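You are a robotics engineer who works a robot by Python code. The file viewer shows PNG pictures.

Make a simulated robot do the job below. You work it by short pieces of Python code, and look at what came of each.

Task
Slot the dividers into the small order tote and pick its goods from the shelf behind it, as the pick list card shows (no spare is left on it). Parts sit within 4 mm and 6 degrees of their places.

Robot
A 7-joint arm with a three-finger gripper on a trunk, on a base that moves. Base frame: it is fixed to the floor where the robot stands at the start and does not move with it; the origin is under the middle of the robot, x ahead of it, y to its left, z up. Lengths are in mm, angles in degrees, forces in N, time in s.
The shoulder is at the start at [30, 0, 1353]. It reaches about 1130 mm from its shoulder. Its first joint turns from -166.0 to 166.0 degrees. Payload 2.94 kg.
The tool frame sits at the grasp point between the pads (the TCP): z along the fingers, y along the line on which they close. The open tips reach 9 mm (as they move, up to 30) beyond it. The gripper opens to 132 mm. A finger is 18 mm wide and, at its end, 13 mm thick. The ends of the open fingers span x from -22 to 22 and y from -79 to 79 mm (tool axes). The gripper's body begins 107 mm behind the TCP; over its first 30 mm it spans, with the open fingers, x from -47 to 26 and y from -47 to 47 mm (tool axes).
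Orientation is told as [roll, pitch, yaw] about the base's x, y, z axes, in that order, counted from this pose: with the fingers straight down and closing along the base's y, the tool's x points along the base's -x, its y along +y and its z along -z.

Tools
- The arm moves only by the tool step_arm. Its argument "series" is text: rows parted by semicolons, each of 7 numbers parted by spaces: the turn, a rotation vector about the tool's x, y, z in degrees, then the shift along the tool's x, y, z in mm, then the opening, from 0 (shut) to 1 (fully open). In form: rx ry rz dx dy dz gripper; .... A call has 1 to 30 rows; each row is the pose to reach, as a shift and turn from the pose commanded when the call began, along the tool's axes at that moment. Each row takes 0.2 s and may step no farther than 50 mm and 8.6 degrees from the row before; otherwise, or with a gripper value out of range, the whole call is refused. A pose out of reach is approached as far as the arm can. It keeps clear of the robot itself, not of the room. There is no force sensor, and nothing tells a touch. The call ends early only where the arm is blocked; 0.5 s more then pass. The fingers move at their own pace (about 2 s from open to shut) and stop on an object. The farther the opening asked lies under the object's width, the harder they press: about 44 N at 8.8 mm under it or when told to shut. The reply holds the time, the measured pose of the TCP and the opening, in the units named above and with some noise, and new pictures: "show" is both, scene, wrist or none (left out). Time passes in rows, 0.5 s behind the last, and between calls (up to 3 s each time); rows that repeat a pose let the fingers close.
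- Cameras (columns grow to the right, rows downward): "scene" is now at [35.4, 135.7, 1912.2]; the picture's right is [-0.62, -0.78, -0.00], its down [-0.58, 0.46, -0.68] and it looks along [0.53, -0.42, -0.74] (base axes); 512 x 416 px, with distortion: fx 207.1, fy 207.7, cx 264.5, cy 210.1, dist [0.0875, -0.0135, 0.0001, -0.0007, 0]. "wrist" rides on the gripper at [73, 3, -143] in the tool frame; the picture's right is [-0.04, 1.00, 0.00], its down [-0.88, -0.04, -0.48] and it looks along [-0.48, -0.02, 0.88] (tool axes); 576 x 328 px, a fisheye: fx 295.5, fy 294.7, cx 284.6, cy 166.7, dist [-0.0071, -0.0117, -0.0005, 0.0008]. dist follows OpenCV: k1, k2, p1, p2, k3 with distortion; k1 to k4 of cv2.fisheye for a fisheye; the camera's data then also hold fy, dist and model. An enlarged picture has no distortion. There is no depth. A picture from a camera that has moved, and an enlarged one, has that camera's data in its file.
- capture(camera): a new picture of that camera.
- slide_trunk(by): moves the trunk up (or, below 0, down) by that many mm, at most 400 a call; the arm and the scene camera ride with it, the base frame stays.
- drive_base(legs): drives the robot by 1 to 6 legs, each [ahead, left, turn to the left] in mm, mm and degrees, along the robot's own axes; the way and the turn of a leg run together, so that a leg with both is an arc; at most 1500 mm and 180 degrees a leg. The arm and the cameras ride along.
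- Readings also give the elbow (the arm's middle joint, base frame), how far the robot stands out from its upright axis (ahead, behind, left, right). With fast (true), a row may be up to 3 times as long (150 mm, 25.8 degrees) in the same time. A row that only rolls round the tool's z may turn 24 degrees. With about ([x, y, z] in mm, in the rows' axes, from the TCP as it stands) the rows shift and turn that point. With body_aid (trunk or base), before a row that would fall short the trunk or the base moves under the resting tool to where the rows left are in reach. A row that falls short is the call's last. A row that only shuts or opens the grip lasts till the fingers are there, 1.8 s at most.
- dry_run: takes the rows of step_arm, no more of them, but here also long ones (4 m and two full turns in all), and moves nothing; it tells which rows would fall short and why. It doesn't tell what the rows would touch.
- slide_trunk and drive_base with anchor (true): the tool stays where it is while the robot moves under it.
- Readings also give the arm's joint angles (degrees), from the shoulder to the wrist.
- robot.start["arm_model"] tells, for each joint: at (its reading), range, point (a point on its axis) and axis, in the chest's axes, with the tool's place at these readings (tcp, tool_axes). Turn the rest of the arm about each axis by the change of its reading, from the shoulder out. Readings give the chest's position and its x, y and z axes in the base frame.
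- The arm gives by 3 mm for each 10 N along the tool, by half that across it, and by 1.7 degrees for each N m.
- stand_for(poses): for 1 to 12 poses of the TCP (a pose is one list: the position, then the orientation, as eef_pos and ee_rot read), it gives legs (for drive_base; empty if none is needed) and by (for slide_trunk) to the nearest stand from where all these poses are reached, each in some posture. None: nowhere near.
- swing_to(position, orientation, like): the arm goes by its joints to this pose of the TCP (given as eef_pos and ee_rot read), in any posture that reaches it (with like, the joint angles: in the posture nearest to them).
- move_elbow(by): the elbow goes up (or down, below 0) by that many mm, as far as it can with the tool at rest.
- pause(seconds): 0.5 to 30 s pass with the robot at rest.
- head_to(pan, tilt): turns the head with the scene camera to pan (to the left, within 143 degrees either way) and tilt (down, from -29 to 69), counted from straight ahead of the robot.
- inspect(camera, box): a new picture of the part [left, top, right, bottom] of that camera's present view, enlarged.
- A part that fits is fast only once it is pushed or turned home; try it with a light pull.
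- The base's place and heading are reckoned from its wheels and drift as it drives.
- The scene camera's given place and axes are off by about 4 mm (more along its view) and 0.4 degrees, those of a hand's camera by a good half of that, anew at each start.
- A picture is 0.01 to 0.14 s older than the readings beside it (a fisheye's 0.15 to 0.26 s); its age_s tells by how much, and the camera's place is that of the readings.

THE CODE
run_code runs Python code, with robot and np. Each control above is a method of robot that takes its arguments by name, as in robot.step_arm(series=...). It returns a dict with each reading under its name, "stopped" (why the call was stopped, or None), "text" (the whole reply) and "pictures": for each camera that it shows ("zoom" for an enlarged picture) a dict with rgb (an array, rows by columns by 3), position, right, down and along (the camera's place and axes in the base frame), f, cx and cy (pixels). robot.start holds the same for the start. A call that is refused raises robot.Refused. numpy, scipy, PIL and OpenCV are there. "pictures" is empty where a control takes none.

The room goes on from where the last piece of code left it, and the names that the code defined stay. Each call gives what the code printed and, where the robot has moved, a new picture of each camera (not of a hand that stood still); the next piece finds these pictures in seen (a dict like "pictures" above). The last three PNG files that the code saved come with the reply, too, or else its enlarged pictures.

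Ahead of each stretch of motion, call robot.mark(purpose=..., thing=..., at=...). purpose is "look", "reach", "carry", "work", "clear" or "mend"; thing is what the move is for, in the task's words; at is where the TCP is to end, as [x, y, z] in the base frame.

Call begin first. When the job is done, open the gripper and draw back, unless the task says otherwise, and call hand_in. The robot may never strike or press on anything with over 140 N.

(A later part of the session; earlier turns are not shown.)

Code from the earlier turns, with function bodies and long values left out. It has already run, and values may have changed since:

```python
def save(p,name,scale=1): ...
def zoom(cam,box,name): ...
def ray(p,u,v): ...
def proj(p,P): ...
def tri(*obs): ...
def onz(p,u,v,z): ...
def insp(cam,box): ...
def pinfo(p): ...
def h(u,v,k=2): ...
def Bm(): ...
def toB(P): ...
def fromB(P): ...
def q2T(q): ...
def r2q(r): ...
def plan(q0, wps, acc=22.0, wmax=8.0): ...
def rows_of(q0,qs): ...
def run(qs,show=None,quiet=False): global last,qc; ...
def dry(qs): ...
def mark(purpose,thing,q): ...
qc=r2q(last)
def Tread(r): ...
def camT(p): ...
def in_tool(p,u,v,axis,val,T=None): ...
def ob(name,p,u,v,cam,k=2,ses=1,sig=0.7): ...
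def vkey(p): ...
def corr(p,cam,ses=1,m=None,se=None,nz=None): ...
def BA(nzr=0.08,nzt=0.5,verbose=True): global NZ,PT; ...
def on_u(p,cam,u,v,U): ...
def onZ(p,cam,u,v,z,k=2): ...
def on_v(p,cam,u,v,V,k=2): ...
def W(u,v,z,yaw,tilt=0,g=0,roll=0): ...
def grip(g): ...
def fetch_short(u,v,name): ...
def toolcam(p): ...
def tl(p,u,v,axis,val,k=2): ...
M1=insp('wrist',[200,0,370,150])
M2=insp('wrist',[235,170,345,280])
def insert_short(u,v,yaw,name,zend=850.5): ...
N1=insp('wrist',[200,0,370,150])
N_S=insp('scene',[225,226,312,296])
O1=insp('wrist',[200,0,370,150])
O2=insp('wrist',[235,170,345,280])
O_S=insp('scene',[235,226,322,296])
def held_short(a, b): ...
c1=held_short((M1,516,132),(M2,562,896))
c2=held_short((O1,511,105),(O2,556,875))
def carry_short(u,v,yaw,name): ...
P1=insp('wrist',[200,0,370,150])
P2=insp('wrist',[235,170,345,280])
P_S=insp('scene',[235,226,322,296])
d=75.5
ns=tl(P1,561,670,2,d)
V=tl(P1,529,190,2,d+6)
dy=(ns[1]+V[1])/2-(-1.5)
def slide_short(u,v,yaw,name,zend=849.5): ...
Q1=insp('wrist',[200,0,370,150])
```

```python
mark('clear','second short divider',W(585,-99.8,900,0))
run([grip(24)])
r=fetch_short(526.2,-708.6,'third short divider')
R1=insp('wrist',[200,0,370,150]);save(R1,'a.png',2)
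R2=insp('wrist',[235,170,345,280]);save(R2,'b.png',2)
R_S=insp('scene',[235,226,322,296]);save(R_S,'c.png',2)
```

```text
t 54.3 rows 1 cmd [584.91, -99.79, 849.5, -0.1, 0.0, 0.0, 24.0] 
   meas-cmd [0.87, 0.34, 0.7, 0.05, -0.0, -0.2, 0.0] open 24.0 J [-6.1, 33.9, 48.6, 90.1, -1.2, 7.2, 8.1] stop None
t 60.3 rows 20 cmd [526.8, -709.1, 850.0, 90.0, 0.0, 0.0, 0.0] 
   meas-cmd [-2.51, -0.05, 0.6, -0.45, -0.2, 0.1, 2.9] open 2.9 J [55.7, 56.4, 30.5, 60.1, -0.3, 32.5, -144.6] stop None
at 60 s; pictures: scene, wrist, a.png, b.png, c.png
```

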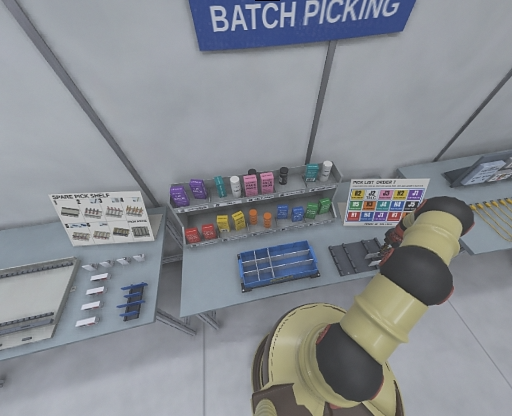

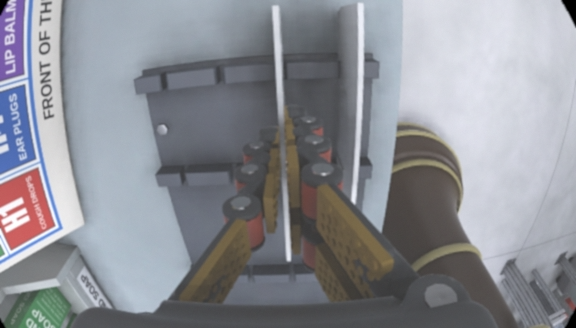

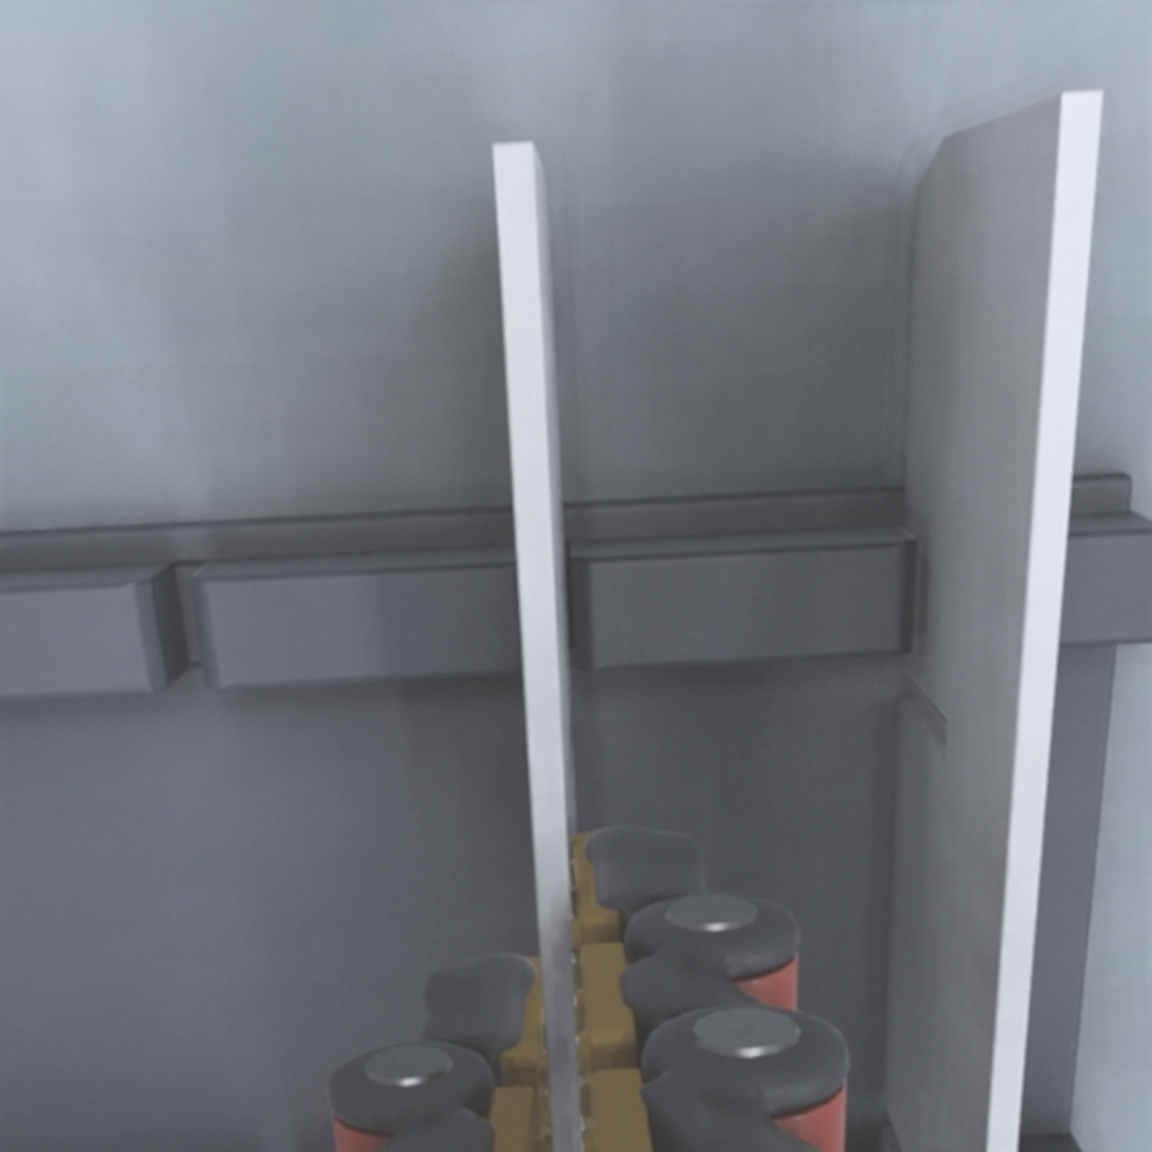

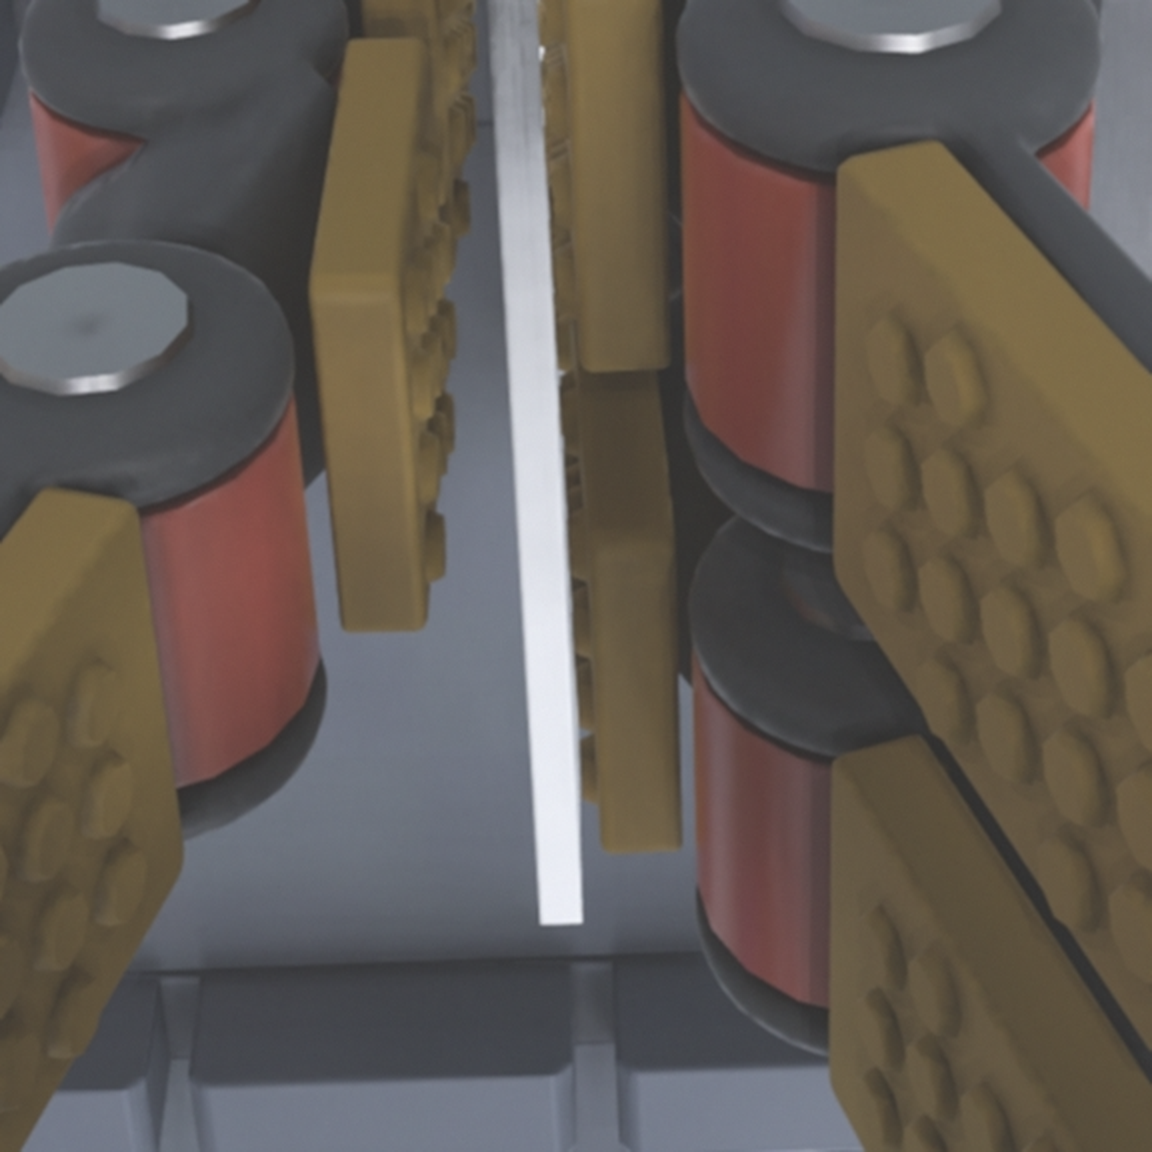

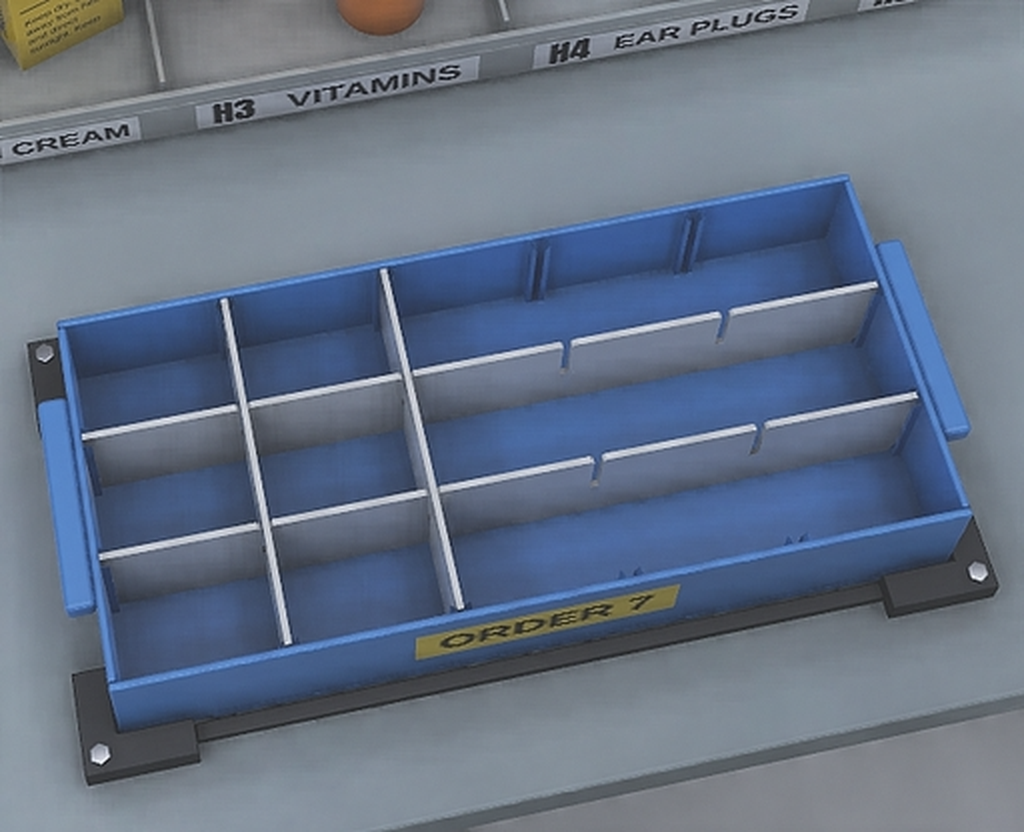

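```python
c3=held_short((R1,513,143),(R2,561,924))
r=carry_short(584.9+(c3[0]-c2[0]),-176.4,-0.1,'third short divider')
T1=insp('wrist',[200,0,370,150]);save(T1,'a.png',2)
T2=insp('wrist',[235,170,345,280]);save(T2,'b.png',2)
T_W=robot.capture(camera='wrist')['pictures']['wrist']
T5=insp('wrist',[400,215,576,328]);T6=insp('wrist',[60,215,210,328])
```

```text
held [80.7 -1.8  5.3] [-85.3  -1.6   5.3]
t 64.9 rows 17 cmd [582.36, -176.4, 921.0, -0.1, 0.0, 0.0, 0.0] 
   meas-cmd [0.12, -0.21, 0.6, -0.05, -0.1, 0.1, 2.9] open 2.9 J [3.9, 24.0, 47.7, 96.7, 1.0, 11.5, -4.1] stop None
at 65 s; pictures: scene, wrist, a.png, b.png
```

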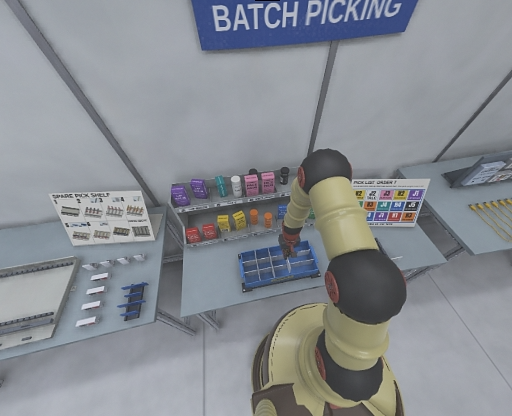

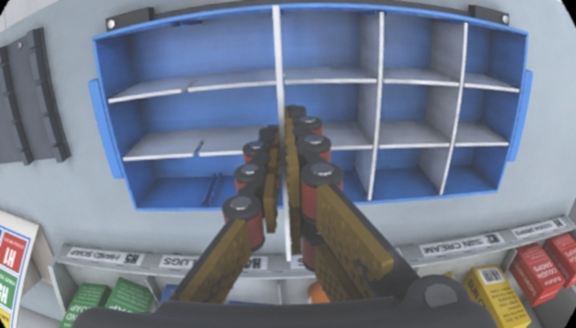

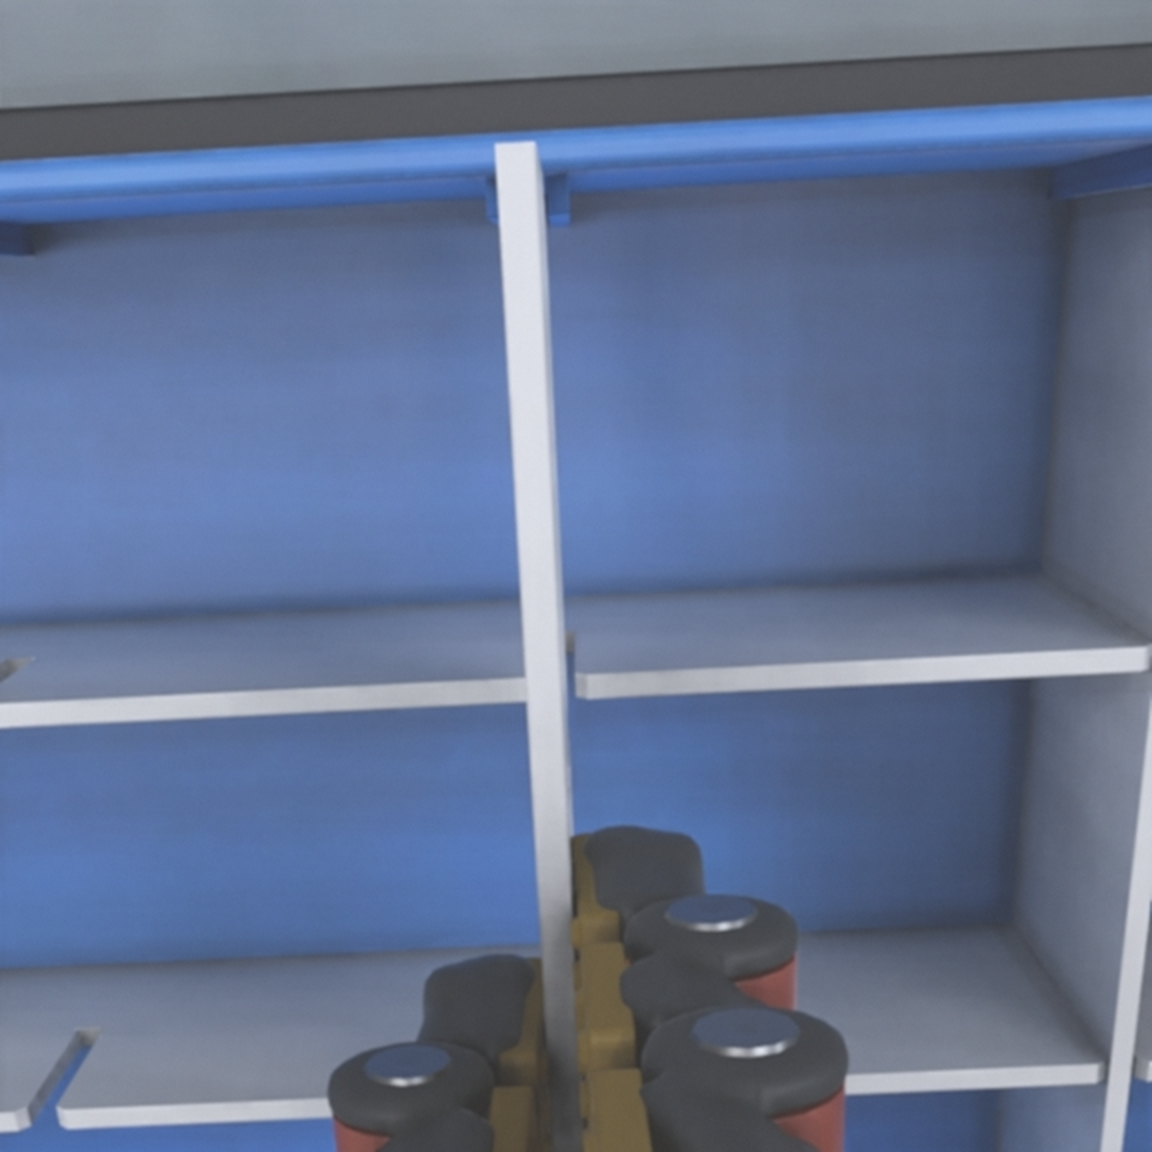

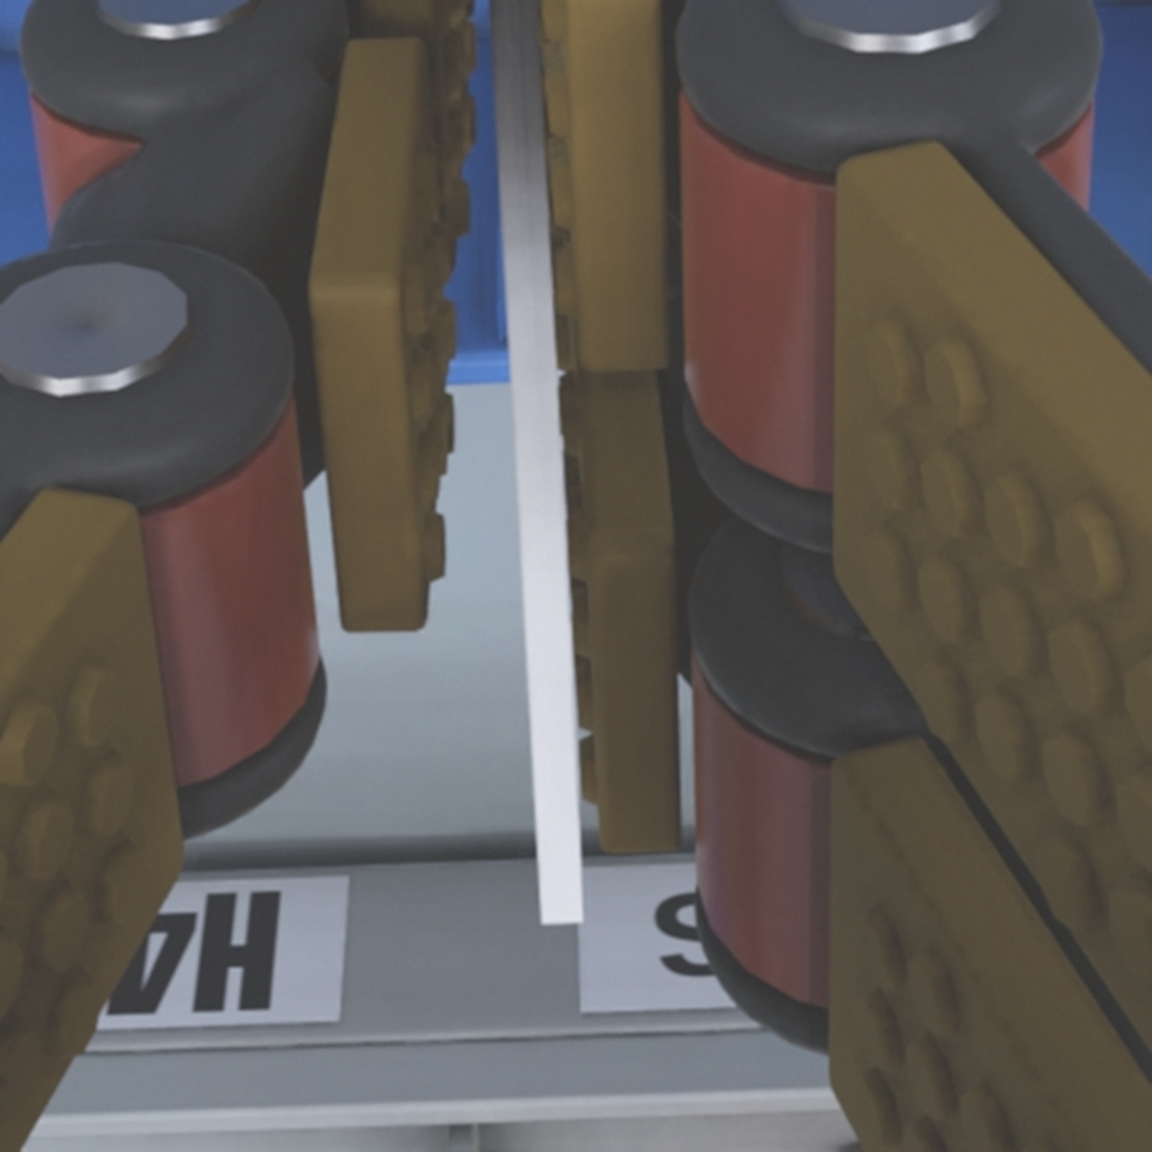

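```python
print('front wall out',tl(T1,600,127,2,74),'back wall out',tl(T2,480,383,2,74),'V',tl(T1,528,205,2,81.5))
r=slide_short(qc[0]-0.2,qc[1]-0.3,-0.05,'third short divider',848.0)
U1=insp('wrist',[200,0,370,150]);save(U1,'a.png',2)
```

```text
front wall out [85.5  5.7 74. ] back wall out [-88.4  -8.3  74. ] V [78.7 -2.6 81.5]
t 67.1 rows 8 cmd [582.16, -176.7, 848.0, -0.05, 0.0, 0.0, 0.0] 
   meas-cmd [-0.11, -0.65, 2.7, -0.1, -0.2, 0.0, 2.9] open 2.9 J [3.9, 35.5, 45.9, 92.6, 1.5, 5.9, -4.6] stop None
at 67 s; pictures: scene, wrist, a.png
```

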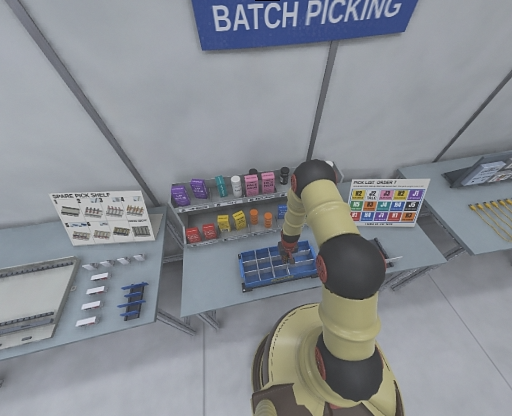

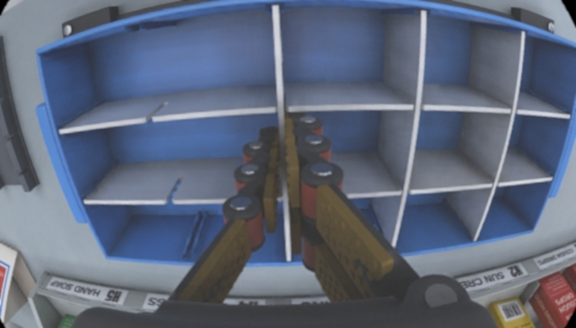

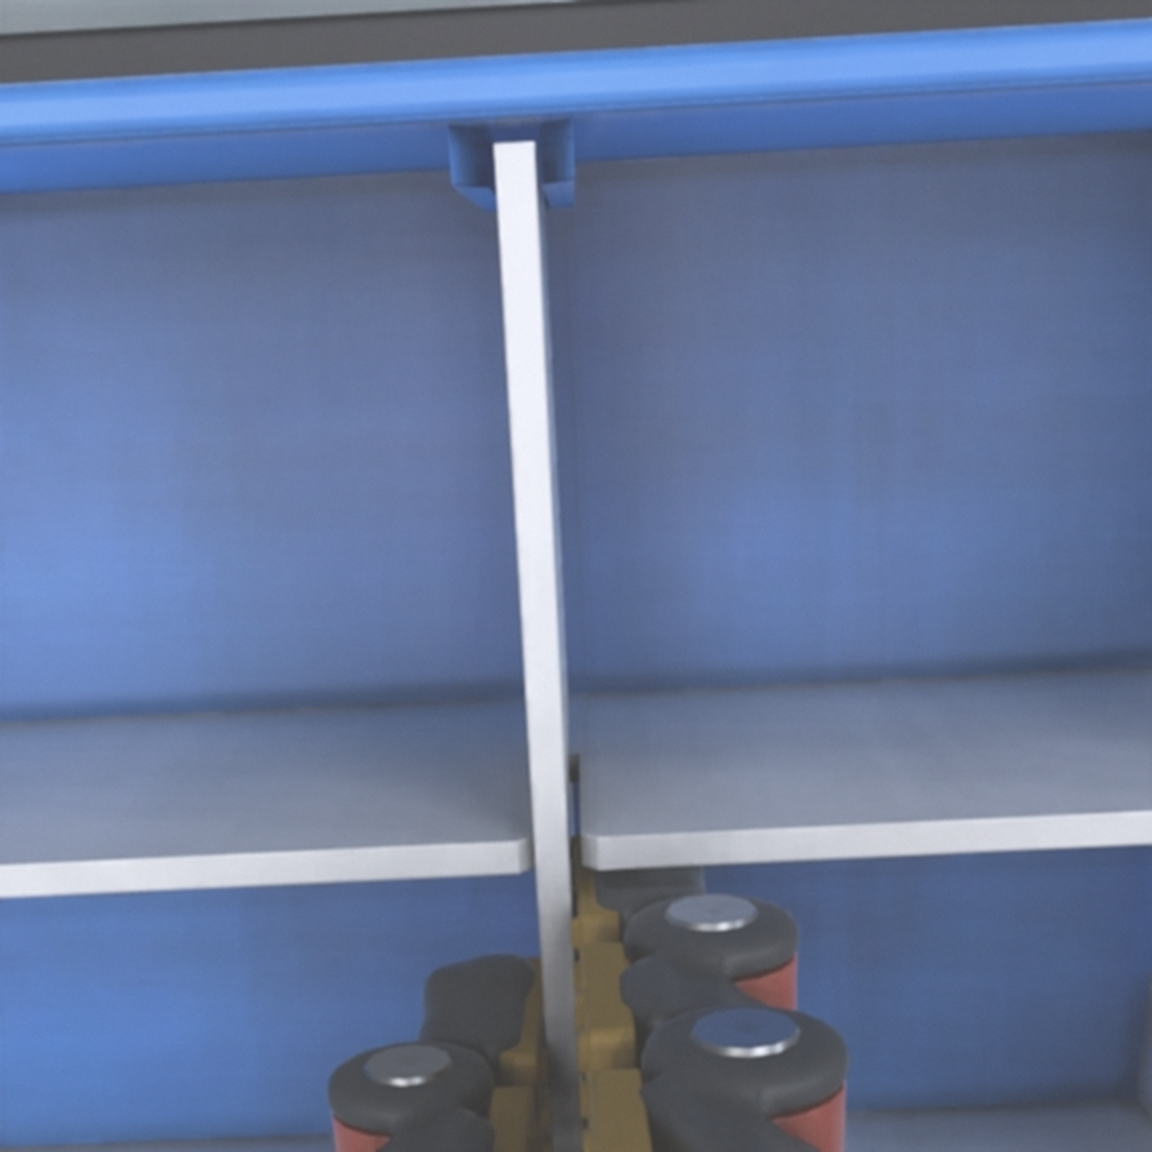

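```python
mark('clear','third short divider',W(582,-176.7,900,0))
run([grip(24)])
r=fetch_short(484.1+0.5,-708.6+0.6,'fourth short divider')
V1=insp('wrist',[200,0,370,150]);save(V1,'a.png',2)
V2=insp('wrist',[235,170,345,280]);save(V2,'b.png',2)
V_S=insp('scene',[235,226,322,296]);save(V_S,'c.png',2)
```

```text
t 68.2 rows 1 cmd [582.16, -176.7, 848.0, -0.05, 0.0, 0.0, 24.0] 
   meas-cmd [0.05, 0.33, 2.6, -0.1, -0.2, 0.0, 0.3] open 24.3 J [3.8, 35.5, 45.9, 92.6, 0.9, 5.9, -4.0] stop None
t 73.3 rows 19 cmd [485.2, -708.5, 850.0, 90.0, 0.0, 0.0, 0.0] 
   meas-cmd [-1.46, -1.13, 0.6, -0.05, 0.1, 0.4, 2.7] open 2.7 J [58.6, 54.8, 30.0, 65.2, -0.5, 29.9, -147.5] stop None
at 73 s; pictures: scene, wrist, a.png, b.png, c.png
```

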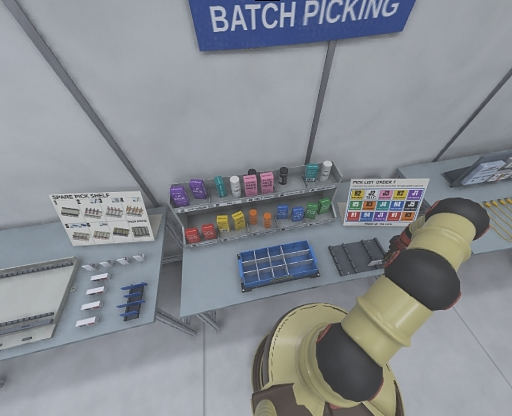

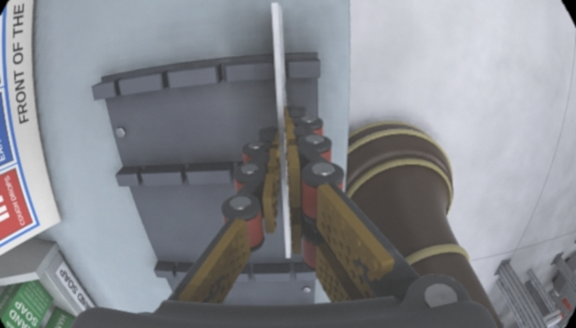

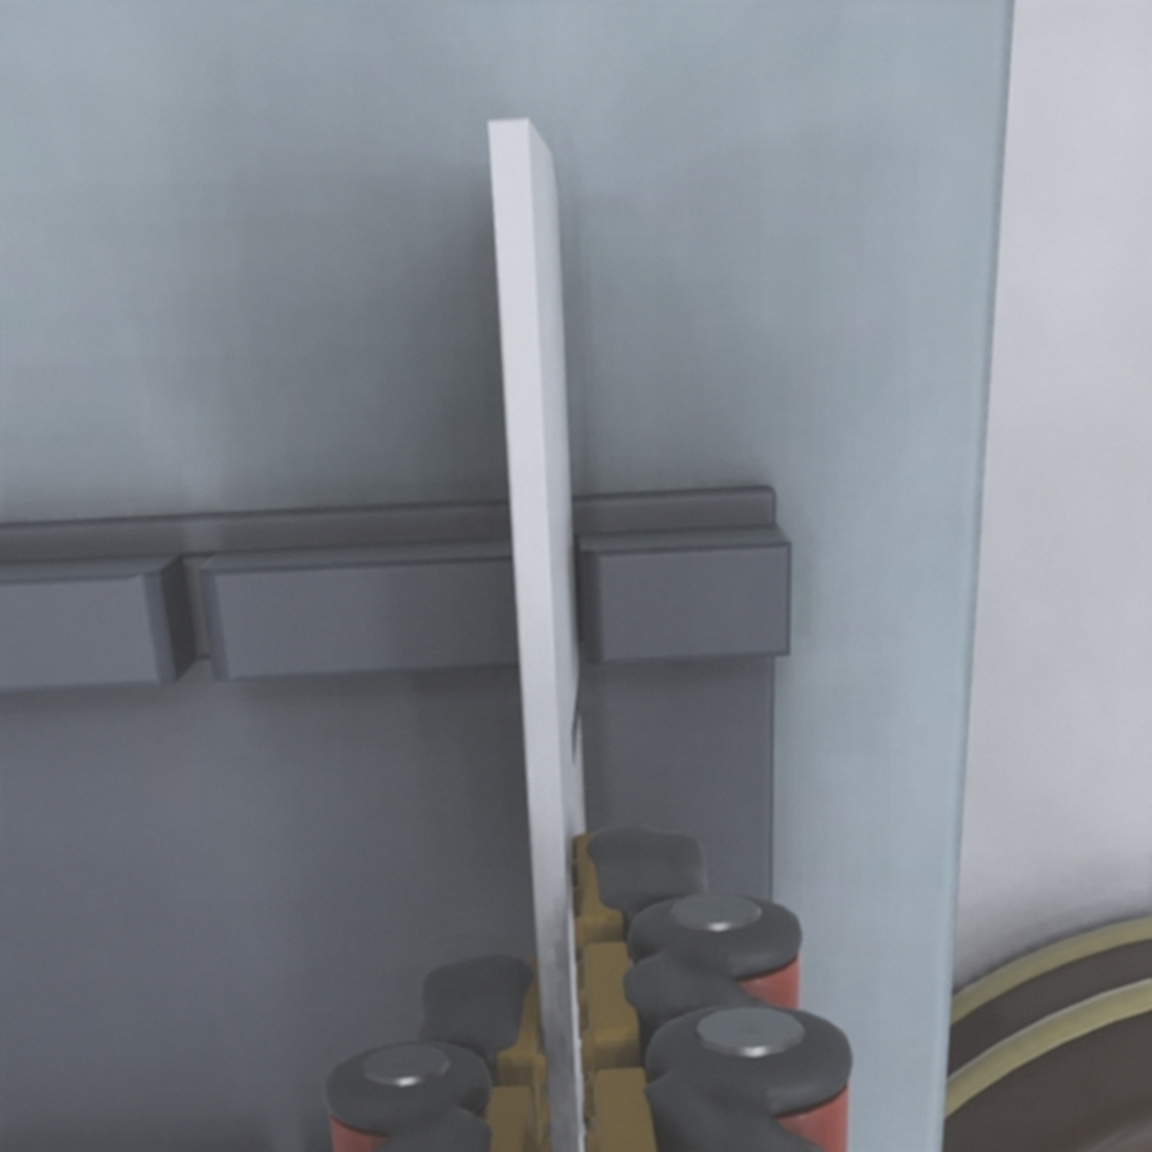

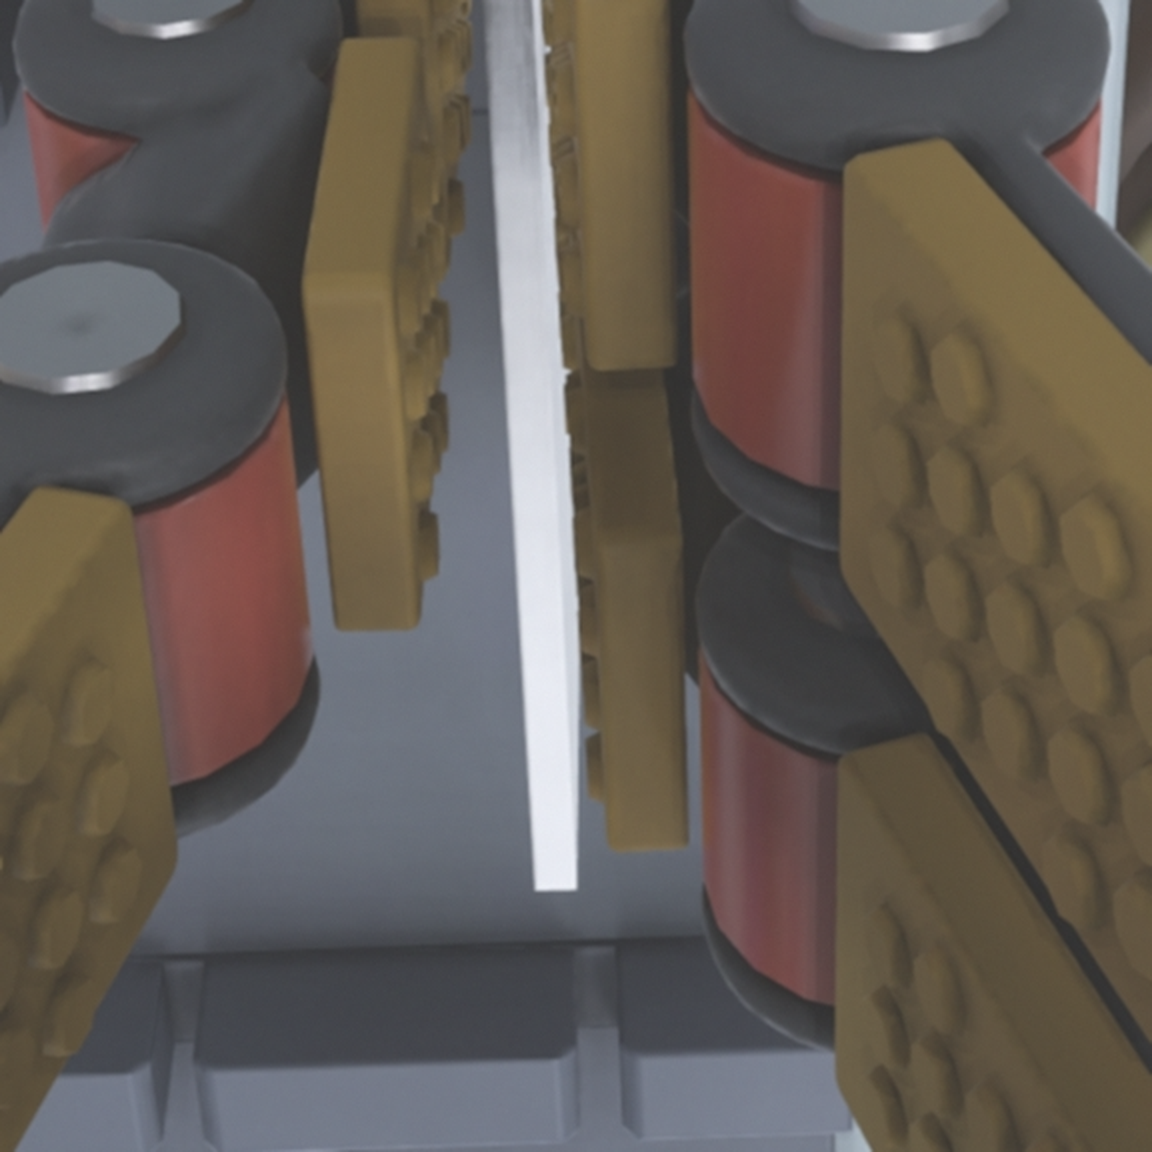

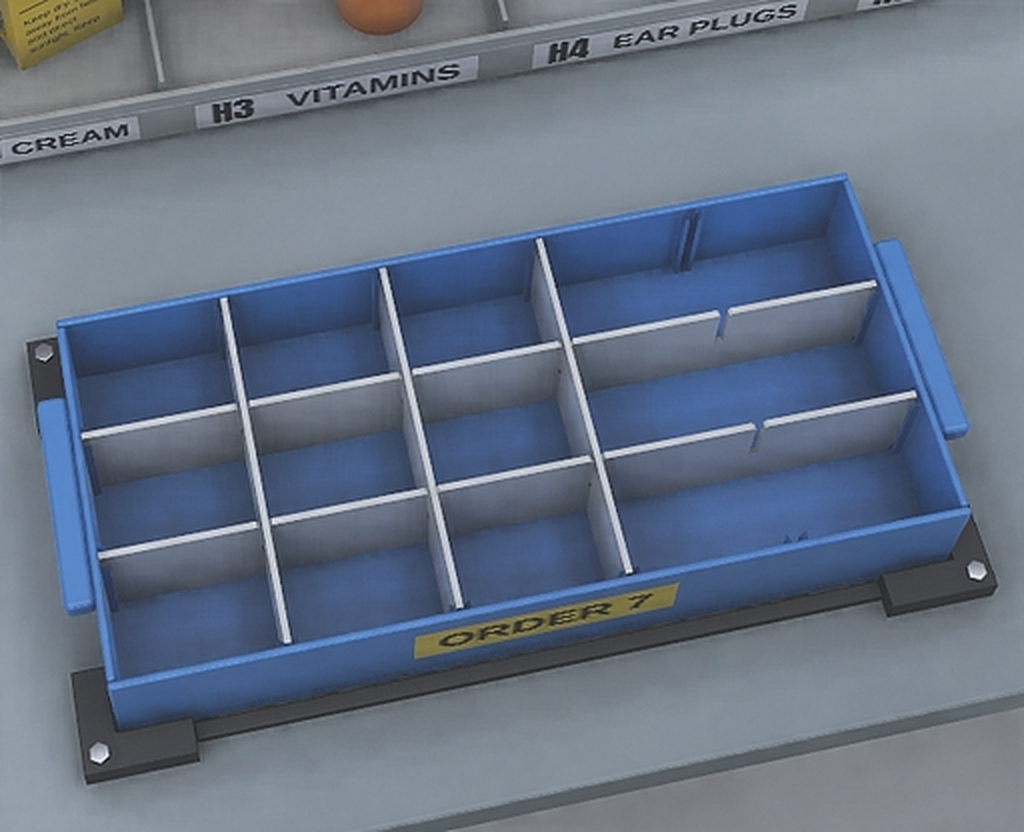

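```python
V_sh=[insp('scene',b) for b in ([162,165,247,234],[212,155,297,224],[265,152,350,221],[175,195,260,264],[255,185,340,254])]
c4=held_short((V1,508,121),(V2,556,889))
r=carry_short(584.7+(c4[0]-c2[0]),-253.3,-0.05,'fourth short divider')
X1=insp('wrist',[200,0,370,150]);save(X1,'a.png',2)
X2=insp('wrist',[235,170,345,280]);save(X2,'b.png',2)
X_W=robot.capture(camera='wrist')['pictures']['wrist']
```

```text
held [82.2 -2.2  7.1] [-83.8  -1.8   7.1]
t 77.1 rows 16 cmd [583.71, -253.3, 921.0, -0.05, 0.0, 0.0, 0.0] 
   meas-cmd [0.56, 1.4, 2.0, -0.2, -0.1, 0.0, 2.7] open 2.7 J [13.3, 26.3, 44.3, 96.9, 0.3, 12.3, -12.7] stop None
at 77 s; pictures: scene, wrist, a.png, b.png
```

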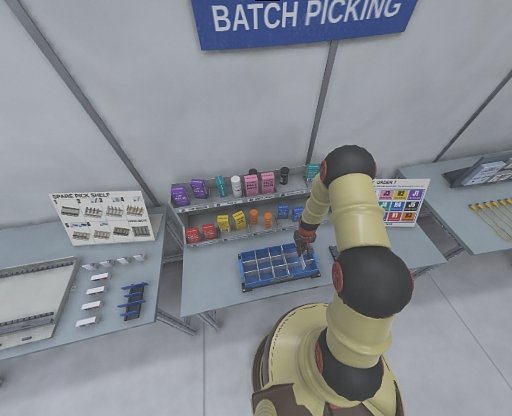

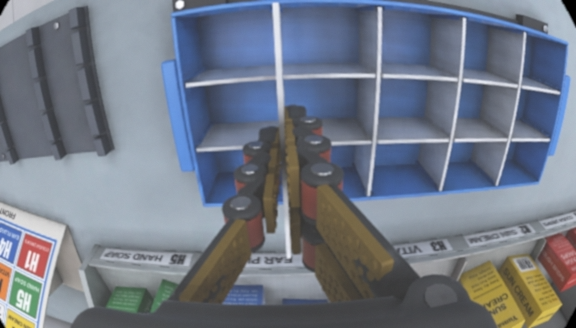

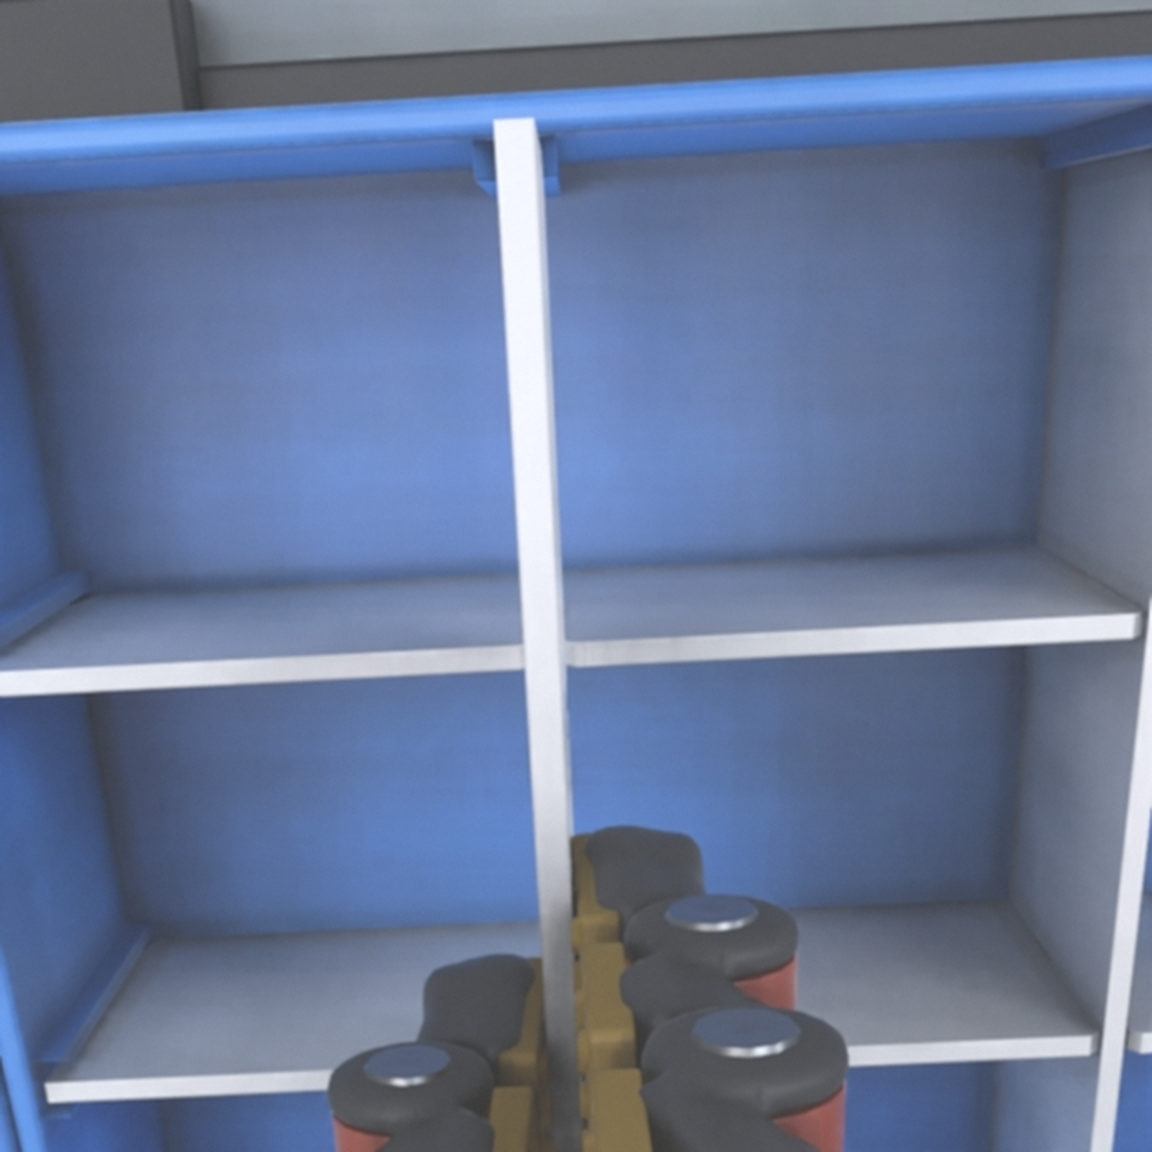

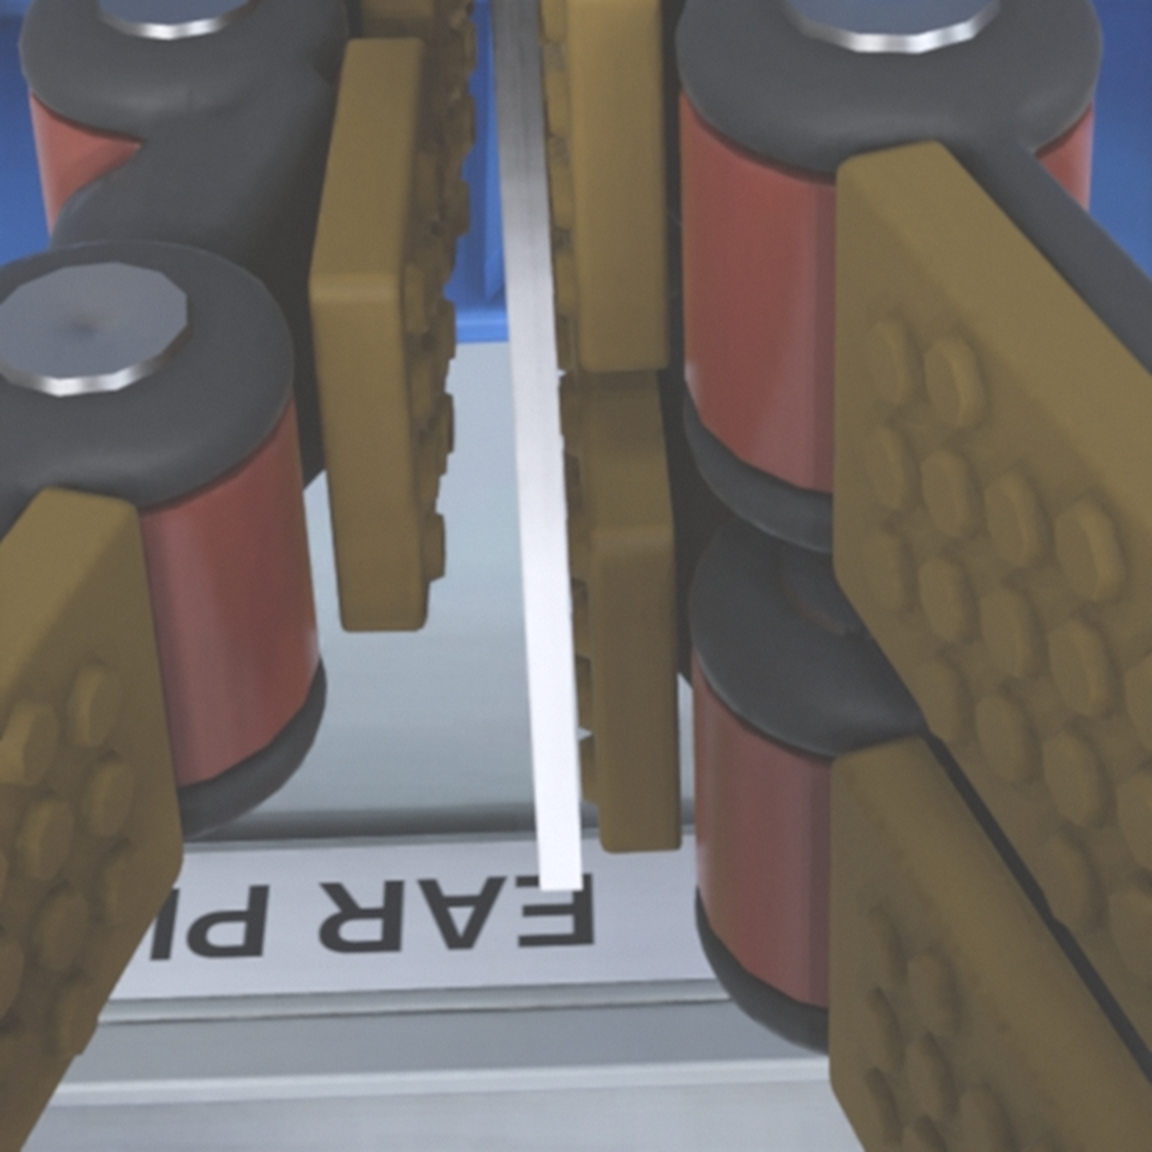

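```python
d=76
print('front wall out',tl(X1,600,90,2,d-1.5),'back wall out',tl(X2,480,342,2,d-1.5),'V',tl(X1,516,170,2,d+6))
r=robot.pause(seconds=0.5);last=r;print(r['t'],np.round(r2q(r)-qc,2))
X1b=insp('wrist',[200,0,370,150]);save(X1b,'a.png',2)
X2b=insp('wrist',[235,170,345,280]);save(X2b,'b.png',2)
```

```text
front wall out [88.9  5.8 74.5] back wall out [-84.1  -8.1  74.5] V [82.2 -3.8 82. ]
77.6 [ 2.4  1.2  2.4 -0.1 -0.2  0.   2.7]
at 78 s; pictures: scene, wrist, a.png, b.png
```

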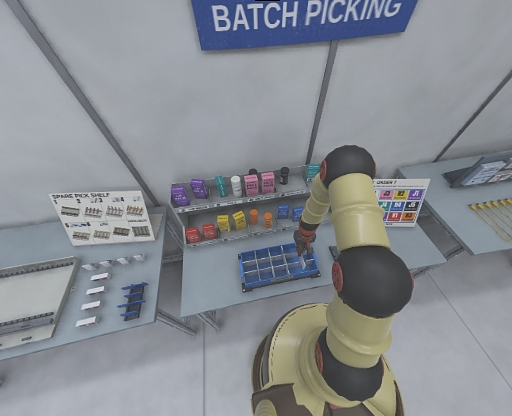

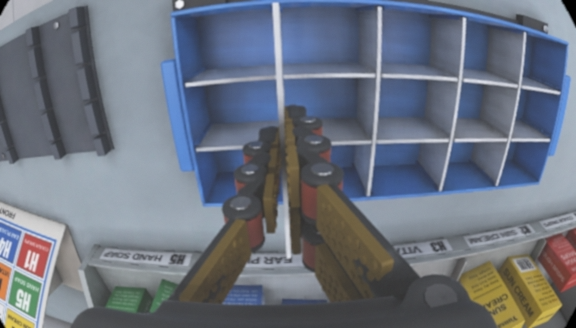

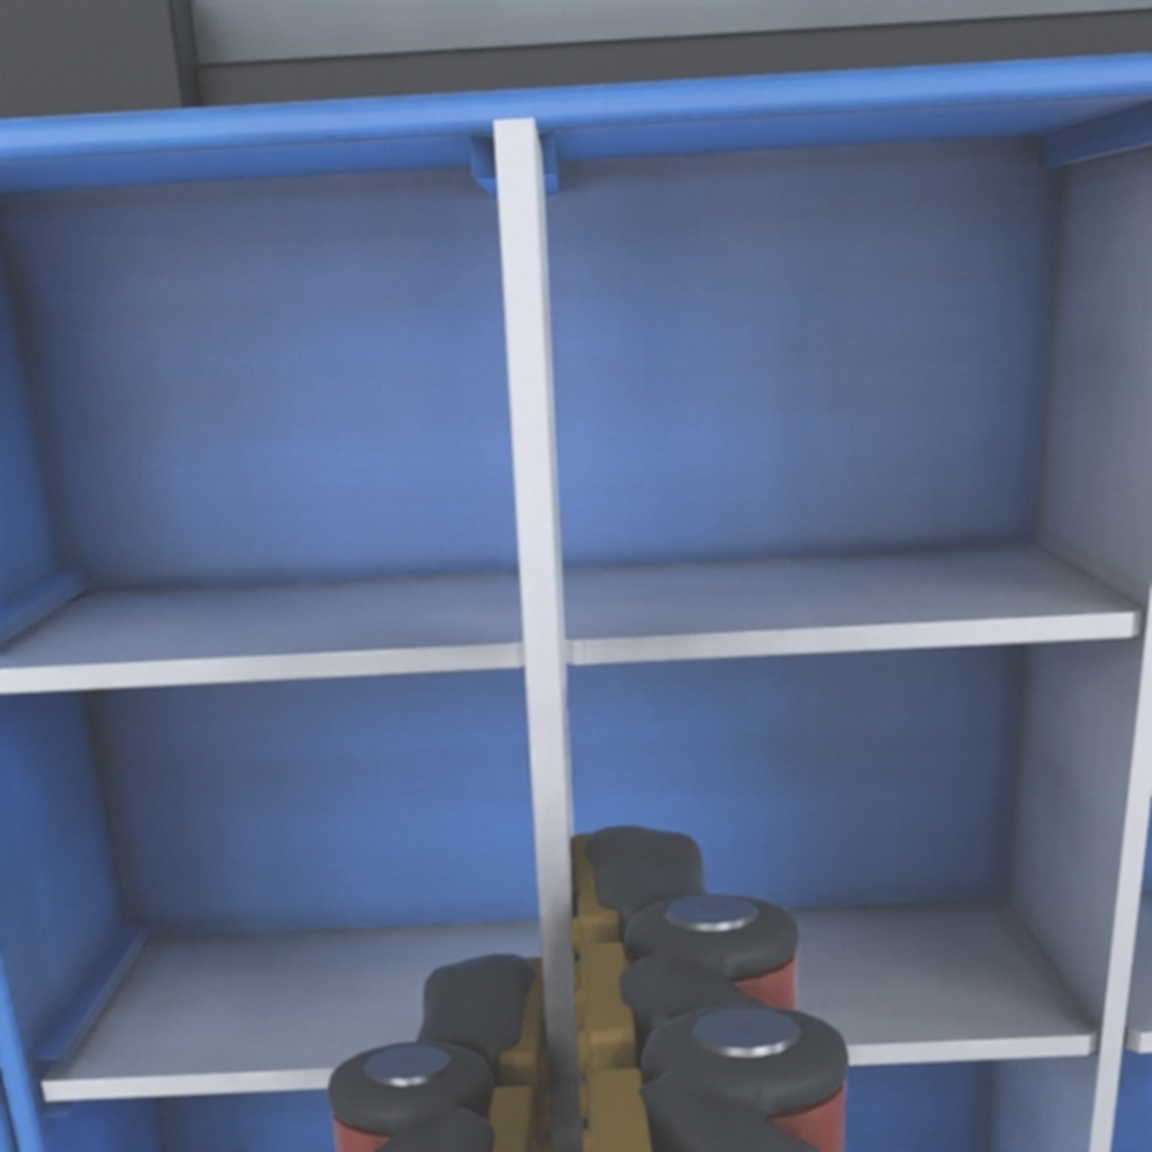

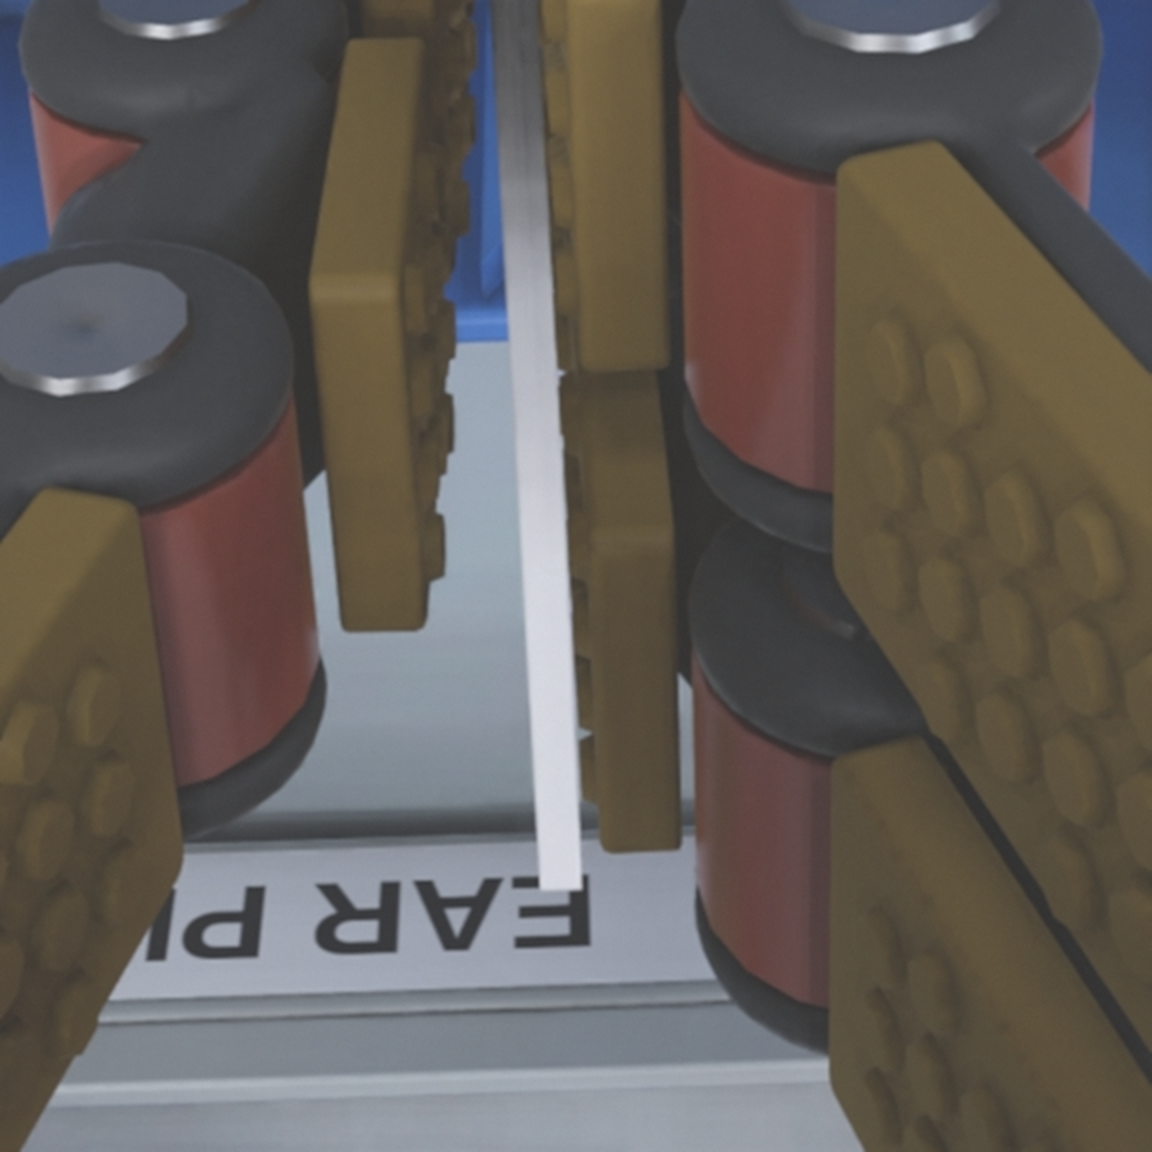

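```python
r=slide_short(qc[0]-2.5,qc[1]-1.5,0.1,'fourth short divider',848.5)
Y1=insp('wrist',[200,0,370,150]);save(Y1,'a.png',2)
Y_W=robot.capture(camera='wrist')['pictures']['wrist']
Y_S=insp('scene',[235,226,322,296]);save(Y_S,'c.png',2)
```

```text
t 79.6 rows 8 cmd [581.21, -254.8, 848.5, 0.1, 0.0, 0.0, 0.0] 
   meas-cmd [-0.75, -0.29, 2.9, -0.25, 0.2, 0.1, 2.7] open 2.7 J [13.9, 35.2, 46.7, 90.7, 1.6, 7.1, -14.6] stop None
at 80 s; pictures: scene, wrist, a.png, c.png
```

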